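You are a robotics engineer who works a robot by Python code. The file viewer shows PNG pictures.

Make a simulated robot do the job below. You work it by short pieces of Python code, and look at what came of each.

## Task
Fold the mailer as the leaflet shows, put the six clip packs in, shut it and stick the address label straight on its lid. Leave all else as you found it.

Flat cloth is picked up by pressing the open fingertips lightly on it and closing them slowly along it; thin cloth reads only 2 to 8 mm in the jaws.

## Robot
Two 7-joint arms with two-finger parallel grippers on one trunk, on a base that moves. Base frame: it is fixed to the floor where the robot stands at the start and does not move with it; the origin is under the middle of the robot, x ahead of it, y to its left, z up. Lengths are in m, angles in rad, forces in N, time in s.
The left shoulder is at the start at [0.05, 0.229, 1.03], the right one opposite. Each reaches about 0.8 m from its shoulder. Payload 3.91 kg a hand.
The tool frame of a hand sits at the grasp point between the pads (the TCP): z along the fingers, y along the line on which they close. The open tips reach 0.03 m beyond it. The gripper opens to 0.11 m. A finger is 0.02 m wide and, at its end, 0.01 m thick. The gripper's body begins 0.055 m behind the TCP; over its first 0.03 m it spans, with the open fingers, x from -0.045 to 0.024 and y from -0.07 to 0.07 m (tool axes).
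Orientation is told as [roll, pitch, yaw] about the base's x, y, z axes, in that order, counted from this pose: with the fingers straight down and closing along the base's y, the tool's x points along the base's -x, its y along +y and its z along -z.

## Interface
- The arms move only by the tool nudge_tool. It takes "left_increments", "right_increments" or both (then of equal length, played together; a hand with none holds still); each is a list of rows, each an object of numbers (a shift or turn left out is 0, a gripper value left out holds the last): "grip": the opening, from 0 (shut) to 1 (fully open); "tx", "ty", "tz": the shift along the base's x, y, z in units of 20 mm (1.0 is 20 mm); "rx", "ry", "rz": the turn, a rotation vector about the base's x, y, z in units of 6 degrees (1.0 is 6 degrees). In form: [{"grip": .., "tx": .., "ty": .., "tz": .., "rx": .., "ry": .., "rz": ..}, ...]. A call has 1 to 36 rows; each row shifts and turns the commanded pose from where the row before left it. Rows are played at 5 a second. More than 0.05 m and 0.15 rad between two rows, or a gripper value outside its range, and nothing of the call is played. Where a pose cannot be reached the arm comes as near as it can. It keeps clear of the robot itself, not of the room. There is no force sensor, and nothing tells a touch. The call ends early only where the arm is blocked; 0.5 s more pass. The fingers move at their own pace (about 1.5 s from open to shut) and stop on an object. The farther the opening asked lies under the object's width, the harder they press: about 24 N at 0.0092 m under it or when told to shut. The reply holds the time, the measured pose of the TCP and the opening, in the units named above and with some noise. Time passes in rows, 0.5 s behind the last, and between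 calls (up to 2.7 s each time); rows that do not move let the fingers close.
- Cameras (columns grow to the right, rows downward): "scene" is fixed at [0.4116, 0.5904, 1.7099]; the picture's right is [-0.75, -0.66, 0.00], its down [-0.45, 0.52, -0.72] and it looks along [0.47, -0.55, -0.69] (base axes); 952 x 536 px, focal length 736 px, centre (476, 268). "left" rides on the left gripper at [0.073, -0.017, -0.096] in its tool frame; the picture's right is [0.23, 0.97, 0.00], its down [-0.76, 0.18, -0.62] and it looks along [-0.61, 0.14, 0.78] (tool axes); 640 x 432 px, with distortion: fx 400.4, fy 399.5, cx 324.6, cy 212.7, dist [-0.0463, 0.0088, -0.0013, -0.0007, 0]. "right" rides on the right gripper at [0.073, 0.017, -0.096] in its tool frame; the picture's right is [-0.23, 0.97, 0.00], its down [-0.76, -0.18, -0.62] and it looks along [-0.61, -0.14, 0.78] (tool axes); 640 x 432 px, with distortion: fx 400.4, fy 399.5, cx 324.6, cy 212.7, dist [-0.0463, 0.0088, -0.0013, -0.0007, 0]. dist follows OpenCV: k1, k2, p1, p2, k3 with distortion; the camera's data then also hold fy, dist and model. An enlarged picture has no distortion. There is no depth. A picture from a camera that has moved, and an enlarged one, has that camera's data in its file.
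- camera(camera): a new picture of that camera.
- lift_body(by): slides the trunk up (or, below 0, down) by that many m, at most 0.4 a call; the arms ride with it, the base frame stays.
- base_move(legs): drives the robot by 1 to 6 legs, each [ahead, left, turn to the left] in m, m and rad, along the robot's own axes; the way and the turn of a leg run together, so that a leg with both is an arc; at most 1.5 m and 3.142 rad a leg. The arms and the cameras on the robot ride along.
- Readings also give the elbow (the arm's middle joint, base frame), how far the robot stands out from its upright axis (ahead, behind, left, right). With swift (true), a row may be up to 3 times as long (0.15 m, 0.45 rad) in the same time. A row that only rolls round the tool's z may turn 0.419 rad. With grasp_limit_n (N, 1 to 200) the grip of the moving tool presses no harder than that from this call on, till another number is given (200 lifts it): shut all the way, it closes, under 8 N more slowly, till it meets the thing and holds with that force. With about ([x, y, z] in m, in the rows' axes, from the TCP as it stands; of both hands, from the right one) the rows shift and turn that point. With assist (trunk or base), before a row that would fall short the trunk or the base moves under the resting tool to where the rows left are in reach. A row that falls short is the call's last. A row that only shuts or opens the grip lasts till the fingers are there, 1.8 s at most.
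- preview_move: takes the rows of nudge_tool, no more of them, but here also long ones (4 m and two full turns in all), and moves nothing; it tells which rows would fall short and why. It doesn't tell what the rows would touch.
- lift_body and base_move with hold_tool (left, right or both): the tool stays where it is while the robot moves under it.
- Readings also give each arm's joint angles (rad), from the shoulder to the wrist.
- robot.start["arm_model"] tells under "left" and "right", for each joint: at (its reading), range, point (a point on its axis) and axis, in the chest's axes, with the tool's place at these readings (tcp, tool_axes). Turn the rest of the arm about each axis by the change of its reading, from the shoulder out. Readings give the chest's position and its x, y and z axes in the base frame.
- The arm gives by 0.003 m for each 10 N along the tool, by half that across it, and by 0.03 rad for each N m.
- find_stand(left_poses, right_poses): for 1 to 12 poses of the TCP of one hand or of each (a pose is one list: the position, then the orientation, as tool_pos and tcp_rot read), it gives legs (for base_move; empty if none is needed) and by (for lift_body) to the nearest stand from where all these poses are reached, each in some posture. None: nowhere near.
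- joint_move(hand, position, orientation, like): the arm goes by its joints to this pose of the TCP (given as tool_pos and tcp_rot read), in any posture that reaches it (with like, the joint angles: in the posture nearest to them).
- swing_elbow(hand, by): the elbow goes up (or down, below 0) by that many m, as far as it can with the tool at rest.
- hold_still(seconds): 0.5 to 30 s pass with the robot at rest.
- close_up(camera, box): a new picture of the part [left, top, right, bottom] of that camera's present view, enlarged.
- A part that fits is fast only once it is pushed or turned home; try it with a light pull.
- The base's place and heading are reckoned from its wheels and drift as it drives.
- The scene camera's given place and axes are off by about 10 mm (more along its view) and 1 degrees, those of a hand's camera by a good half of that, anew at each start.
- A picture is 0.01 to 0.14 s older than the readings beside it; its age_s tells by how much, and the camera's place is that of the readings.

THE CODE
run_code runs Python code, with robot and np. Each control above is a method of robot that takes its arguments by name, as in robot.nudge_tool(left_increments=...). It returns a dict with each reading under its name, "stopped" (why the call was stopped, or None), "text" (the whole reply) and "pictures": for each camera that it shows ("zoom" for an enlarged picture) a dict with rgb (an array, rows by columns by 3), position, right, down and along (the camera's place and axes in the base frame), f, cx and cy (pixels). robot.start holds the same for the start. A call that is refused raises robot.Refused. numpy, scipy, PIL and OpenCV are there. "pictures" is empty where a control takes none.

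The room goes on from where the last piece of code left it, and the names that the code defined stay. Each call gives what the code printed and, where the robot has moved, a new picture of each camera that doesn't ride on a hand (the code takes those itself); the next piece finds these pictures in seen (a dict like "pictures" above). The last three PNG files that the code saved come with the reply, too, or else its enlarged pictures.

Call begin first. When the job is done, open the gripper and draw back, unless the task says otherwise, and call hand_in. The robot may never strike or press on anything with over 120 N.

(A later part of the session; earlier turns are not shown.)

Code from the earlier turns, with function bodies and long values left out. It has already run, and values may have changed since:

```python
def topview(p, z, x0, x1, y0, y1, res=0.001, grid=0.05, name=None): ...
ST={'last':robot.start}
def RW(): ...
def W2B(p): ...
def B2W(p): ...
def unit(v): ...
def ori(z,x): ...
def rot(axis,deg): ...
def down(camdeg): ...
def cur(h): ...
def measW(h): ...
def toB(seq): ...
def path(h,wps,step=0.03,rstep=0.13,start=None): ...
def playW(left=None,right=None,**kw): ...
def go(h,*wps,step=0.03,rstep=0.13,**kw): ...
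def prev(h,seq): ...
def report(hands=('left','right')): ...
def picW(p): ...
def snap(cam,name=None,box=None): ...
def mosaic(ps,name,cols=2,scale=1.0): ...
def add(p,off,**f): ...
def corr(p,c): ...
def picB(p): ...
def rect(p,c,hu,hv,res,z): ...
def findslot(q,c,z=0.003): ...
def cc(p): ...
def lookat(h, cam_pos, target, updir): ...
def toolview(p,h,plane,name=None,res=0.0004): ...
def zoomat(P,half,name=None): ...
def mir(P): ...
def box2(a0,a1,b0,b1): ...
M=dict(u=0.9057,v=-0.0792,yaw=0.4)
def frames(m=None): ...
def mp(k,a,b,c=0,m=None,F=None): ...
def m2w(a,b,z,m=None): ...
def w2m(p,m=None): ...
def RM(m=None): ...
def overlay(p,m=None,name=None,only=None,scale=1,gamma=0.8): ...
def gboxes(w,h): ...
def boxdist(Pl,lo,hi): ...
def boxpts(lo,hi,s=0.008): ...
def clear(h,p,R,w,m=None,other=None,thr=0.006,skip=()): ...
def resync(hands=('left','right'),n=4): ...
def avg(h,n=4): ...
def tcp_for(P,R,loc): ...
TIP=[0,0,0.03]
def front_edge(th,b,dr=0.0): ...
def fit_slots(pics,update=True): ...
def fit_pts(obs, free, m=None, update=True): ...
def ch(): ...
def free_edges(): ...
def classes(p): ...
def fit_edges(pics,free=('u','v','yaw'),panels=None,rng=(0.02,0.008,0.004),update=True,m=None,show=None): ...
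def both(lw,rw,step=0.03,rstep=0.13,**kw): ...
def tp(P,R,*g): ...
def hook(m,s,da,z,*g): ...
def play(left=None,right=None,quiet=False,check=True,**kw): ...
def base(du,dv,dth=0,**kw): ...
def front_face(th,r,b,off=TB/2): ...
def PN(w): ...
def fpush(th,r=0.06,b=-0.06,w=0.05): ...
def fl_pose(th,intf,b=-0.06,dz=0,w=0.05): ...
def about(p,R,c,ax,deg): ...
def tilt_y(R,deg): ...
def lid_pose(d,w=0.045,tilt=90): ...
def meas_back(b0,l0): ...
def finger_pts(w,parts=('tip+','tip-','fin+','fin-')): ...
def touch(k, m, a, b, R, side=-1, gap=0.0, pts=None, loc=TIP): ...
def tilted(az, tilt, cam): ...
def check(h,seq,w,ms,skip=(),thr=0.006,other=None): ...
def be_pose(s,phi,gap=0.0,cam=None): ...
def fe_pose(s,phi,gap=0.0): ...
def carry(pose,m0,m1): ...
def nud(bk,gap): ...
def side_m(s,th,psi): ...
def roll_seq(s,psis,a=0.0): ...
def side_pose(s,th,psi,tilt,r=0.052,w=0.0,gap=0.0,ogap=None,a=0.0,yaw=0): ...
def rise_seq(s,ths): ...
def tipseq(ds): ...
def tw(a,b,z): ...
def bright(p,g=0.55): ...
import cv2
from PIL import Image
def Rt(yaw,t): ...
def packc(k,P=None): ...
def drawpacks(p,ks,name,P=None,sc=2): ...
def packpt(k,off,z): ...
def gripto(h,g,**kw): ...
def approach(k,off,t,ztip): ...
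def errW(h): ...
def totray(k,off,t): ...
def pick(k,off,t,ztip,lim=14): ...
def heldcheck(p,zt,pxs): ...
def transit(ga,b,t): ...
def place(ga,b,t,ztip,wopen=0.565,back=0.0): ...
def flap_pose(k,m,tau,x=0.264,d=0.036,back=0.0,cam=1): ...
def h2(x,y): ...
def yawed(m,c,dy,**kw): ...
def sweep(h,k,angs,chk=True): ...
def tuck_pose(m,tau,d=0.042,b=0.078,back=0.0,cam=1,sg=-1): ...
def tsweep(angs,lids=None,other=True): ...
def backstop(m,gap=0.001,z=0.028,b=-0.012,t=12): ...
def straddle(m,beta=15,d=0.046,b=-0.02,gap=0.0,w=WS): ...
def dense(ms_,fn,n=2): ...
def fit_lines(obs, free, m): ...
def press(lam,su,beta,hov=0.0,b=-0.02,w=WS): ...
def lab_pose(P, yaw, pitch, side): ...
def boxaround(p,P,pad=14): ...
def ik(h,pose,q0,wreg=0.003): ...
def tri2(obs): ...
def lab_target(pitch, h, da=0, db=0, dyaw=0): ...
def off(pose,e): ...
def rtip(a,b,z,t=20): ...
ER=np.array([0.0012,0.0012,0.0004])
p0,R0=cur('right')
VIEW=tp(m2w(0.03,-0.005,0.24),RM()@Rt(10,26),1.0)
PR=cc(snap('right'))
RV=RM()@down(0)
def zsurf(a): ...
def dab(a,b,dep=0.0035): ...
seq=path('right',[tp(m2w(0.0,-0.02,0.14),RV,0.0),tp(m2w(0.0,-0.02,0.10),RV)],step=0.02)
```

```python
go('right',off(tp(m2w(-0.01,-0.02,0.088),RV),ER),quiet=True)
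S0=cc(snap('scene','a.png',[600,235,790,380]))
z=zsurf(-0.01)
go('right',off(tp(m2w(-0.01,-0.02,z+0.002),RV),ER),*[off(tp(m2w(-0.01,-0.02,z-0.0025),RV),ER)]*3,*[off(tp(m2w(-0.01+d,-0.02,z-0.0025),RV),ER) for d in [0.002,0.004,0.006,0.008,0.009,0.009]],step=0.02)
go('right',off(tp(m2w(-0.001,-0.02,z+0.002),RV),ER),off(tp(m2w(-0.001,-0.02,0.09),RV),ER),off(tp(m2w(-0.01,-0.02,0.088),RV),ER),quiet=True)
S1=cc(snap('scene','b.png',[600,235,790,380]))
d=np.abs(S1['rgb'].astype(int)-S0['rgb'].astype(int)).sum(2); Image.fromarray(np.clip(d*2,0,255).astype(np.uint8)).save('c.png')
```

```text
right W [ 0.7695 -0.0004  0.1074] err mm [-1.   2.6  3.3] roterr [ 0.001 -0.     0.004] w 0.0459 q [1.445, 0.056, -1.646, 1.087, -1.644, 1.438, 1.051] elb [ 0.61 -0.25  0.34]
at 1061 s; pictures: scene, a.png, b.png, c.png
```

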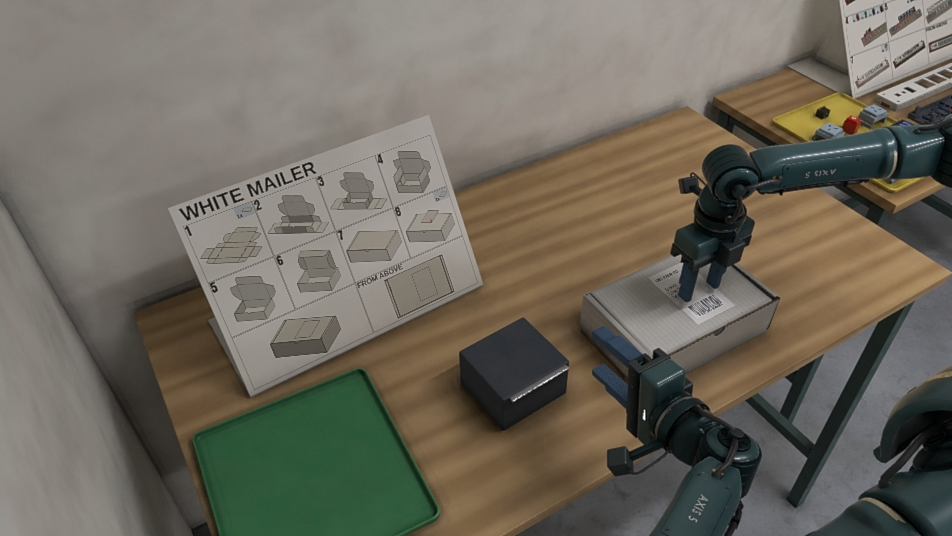

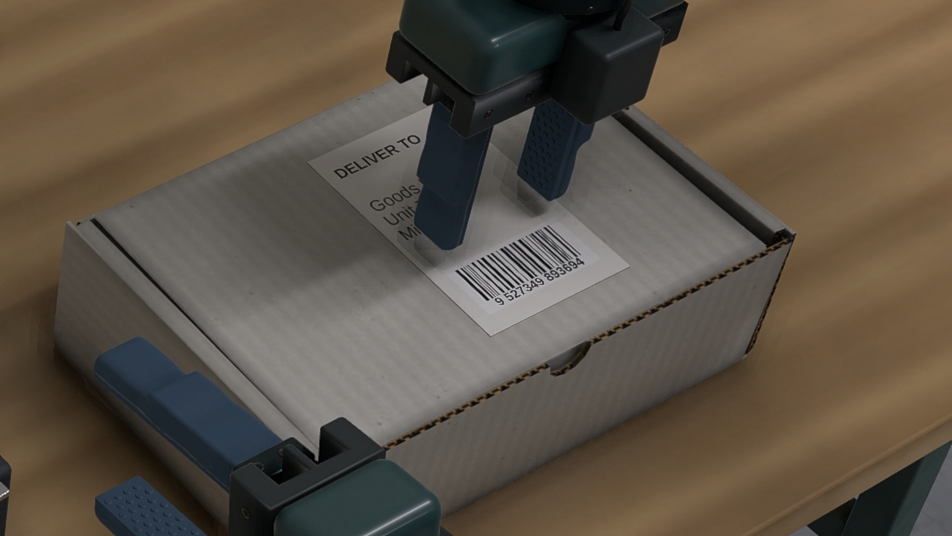

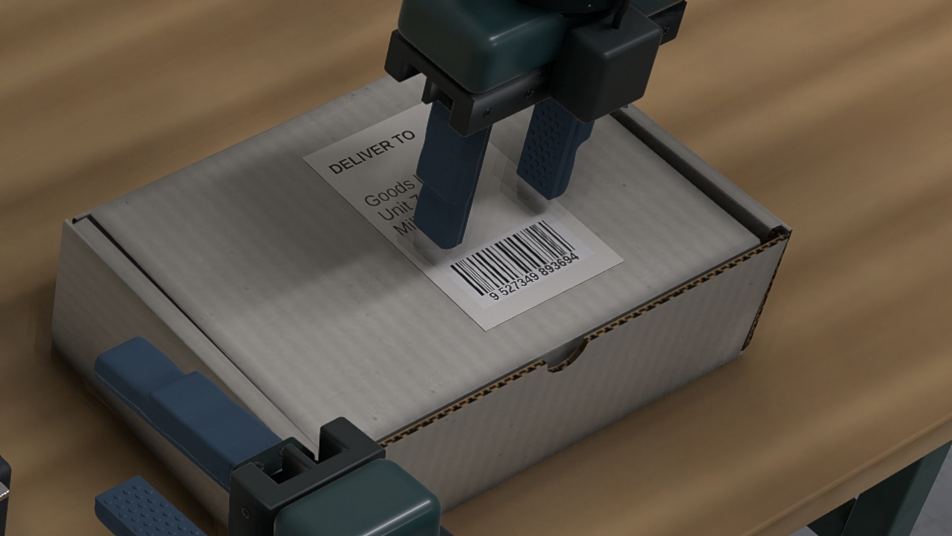

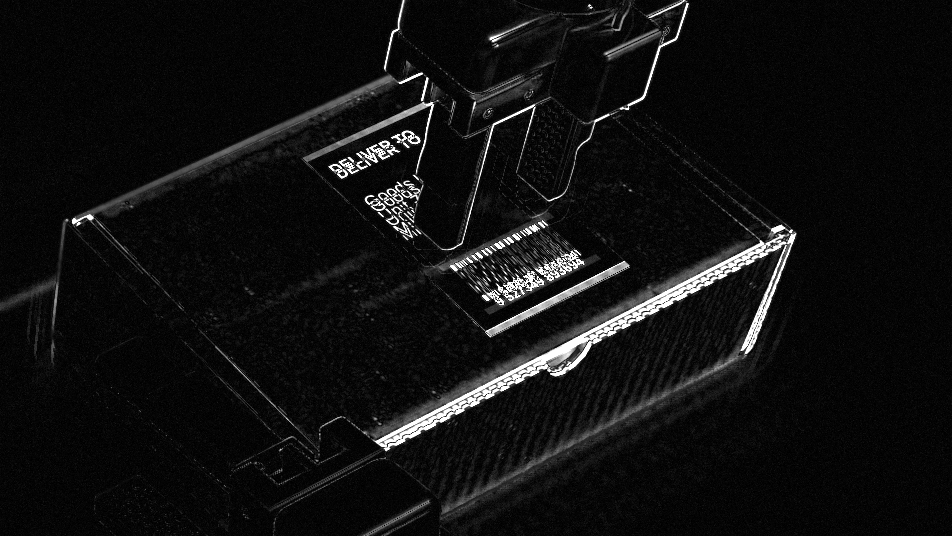

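```python
p0,R0=cur('right')
go('right',(p0+[0,0,0.04],R0),VIEW)
ST['last']=robot.hold_still(seconds=1)
PR=cc(snap('right')); topview(PR,0.076,0.68,0.87,-0.13,0.16,0.0003,None,'a.png')
VR2=lookat('right',[0.74,-0.32,0.22],[0.78,-0.02,0.04],[0,0,1])
sr=path('right',[([0.78,-0.15,0.27],RM()@Rt(50,15)),VR2],step=0.03)
check('right',sr,0.11,[M]*len(sr),thr=0.02); t_=prev('right',sr); print(t_)
if 'every' in t_:
    playW(right=sr); PR2=cc(snap('right','b.png'))
go('left',lab_pose([0.70,0.30,0.20],0,8,1)+(1.0,))
ST['last']=robot.hold_still(seconds=15)
S1=cc(snap('scene','c.png',[570,225,800,400]))
```

```text
right W [0.7921 0.0126 0.2664] err mm [ 2.3  1.8 -0.6] roterr [0.    0.003 0.007] w 0.11 q [1.723, 0.168, -1.583, 1.433, -1.831, 1.401, 1.127] elb [ 0.6  -0.28  0.42]
every row is in reach
right W [ 0.7533 -0.2141  0.1562] err mm [-0.6  1.5 -2.5] roterr [ 0.003 -0.002  0.002] w 0.11 q [0.595, 0.761, -0.745, 1.229, -0.408, 1.236, -2.044] elb [ 0.44 -0.46  0.2 ]
left W [0.6702 0.2955 0.2048] err mm [-0.1 -4.5  0.6] roterr [-0.     0.009  0.006] w 0.1099 q [0.51, 1.517, -1.164, 2.414, -0.625, -0.981, 0.356] elb [0.32 0.51 0.35]
at 1084 s; pictures: scene, a.png, b.png, c.png
```

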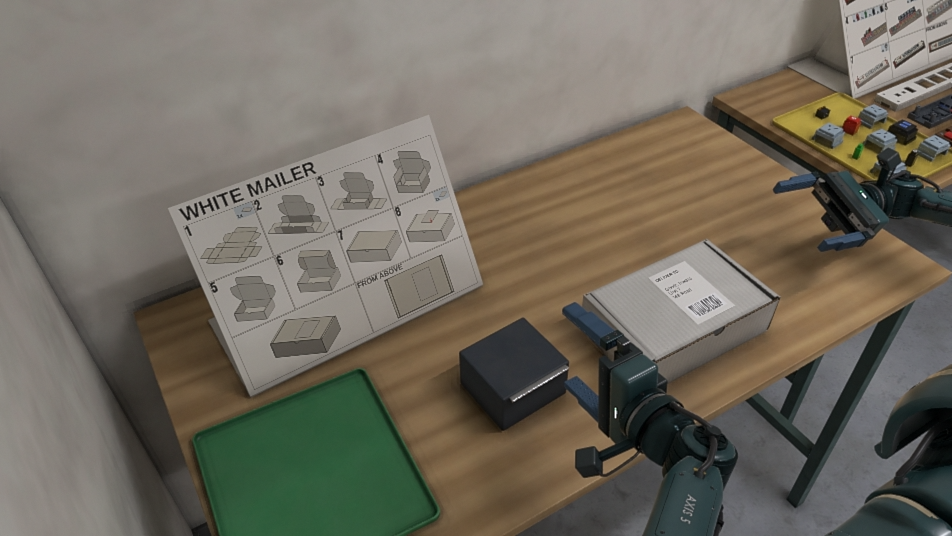

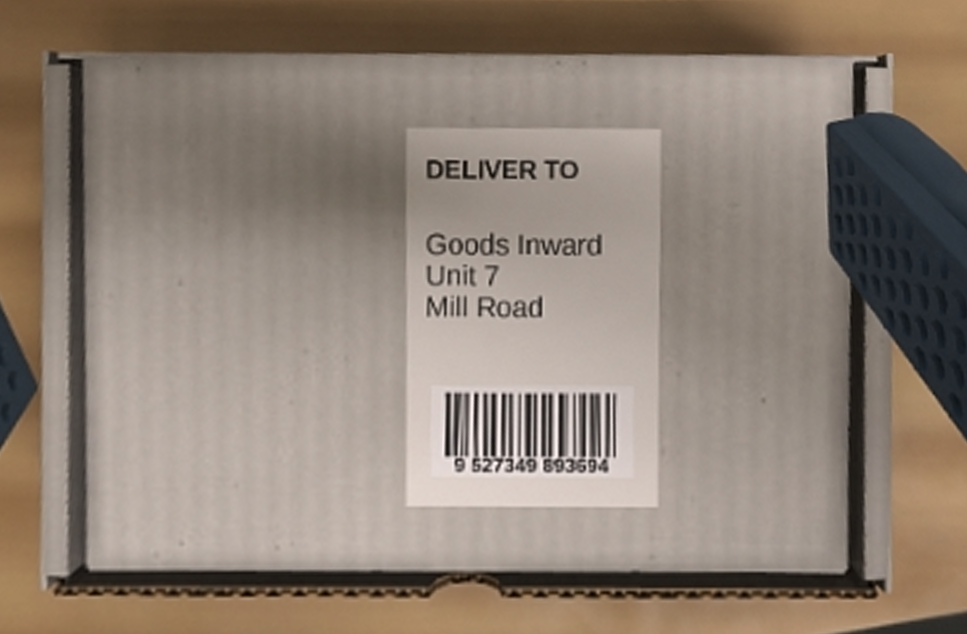

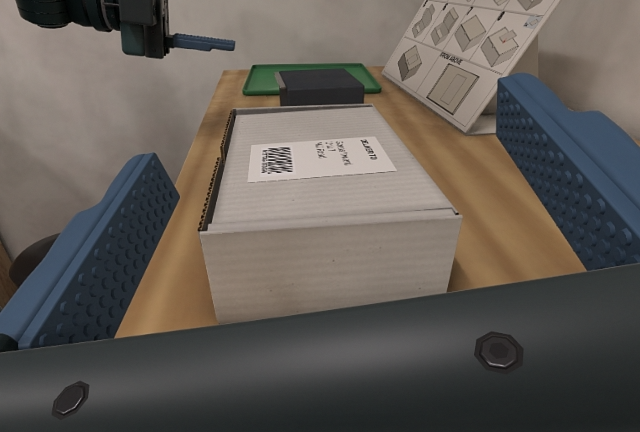

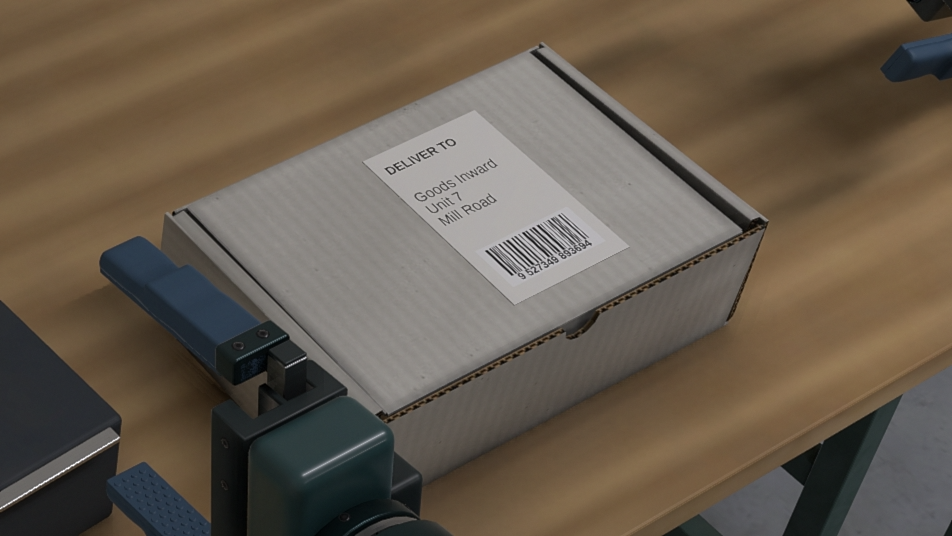

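```python
p0,R0=cur('right')
go('right',(p0+[-0.02,-0.06,0.10],R0))
ST['last']=robot.hold_still(seconds=2); report()
s=robot.camera(camera='scene')['pictures']['scene']['rgb']; s0=robot.start['pictures']['scene']['rgb']
Image.fromarray(np.vstack([s0,s]).astype(np.uint8)).save('a.png')
```

```text
right W [ 0.7346 -0.273   0.2564] err mm [ 0.7  2.7 -2.3] roterr [-0.    -0.002  0.004] w 0.11 q [0.609, 0.991, -0.635, 1.424, -0.323, 1.239, -1.861] elb [ 0.41 -0.5   0.24]
left W [0.6711 0.2966 0.2037] err mm [ 0.8 -3.4 -0.5] roterr [-0.     0.009  0.008] w 0.1099 q [0.508, 1.517, -1.164, 2.41, -0.627, -0.979, 0.358] elb [0.32 0.51 0.35]
right W [ 0.7347 -0.2729  0.2561] err mm [ 0.8  2.8 -2.6] roterr [ 0.001 -0.001  0.001] w 0.11 q [0.609, 0.99, -0.635, 1.422, -0.323, 1.241, -1.862] elb [ 0.41 -0.5   0.25]
at 1087 s; pictures: scene, a.png
```

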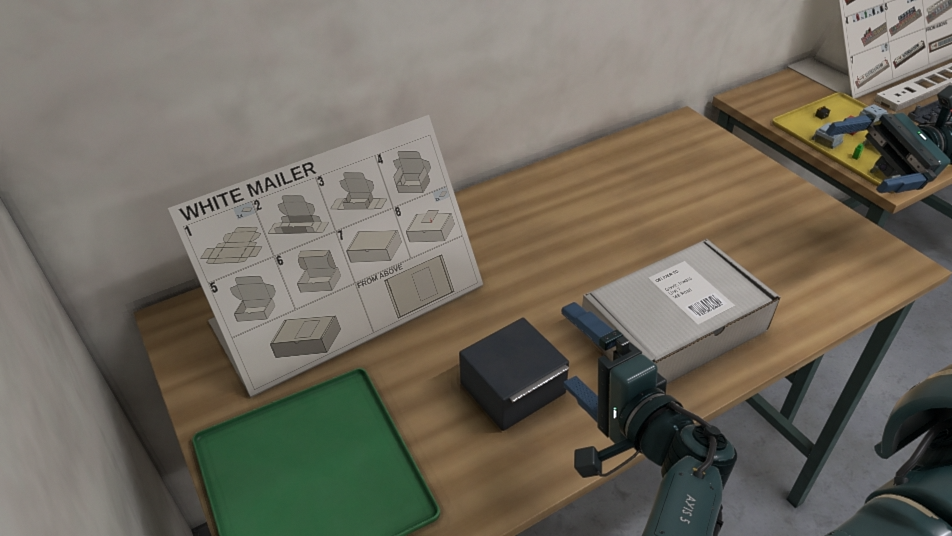

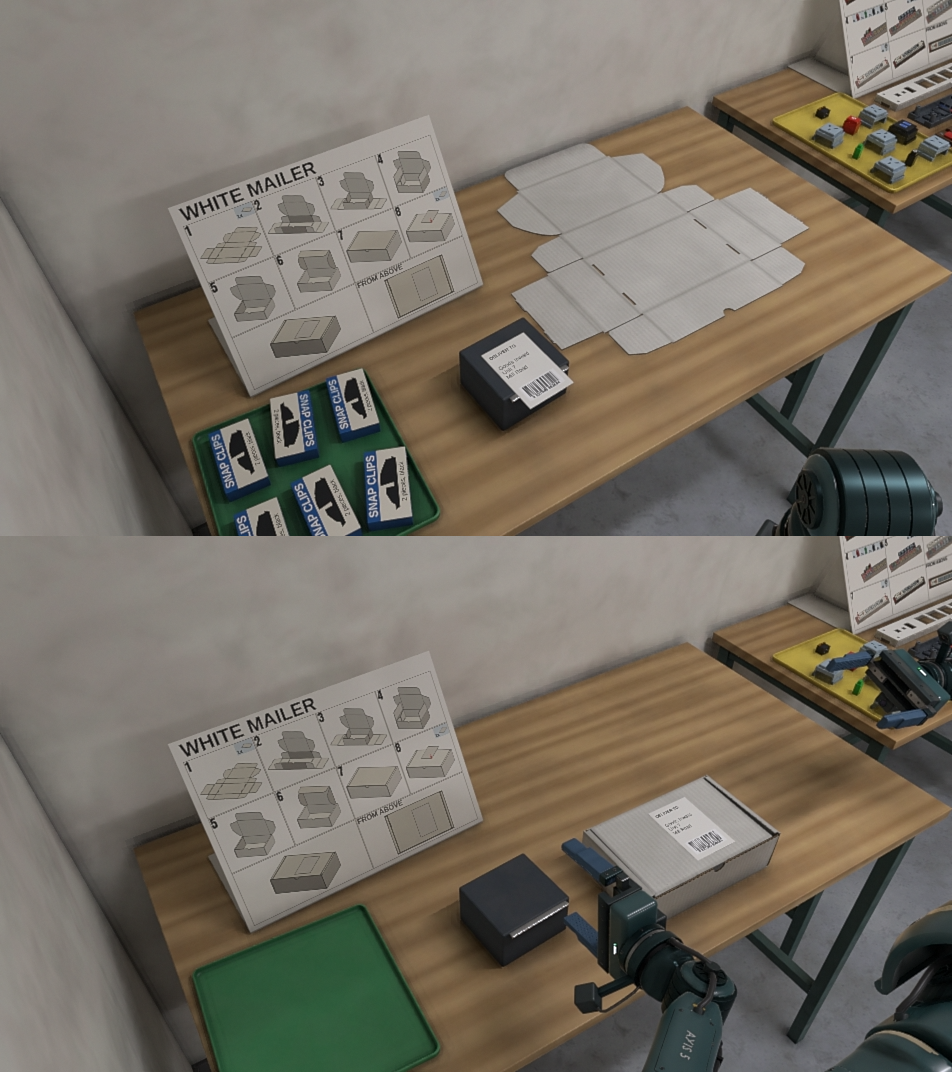

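Request:
hand_in()

```text
Handed in.
```

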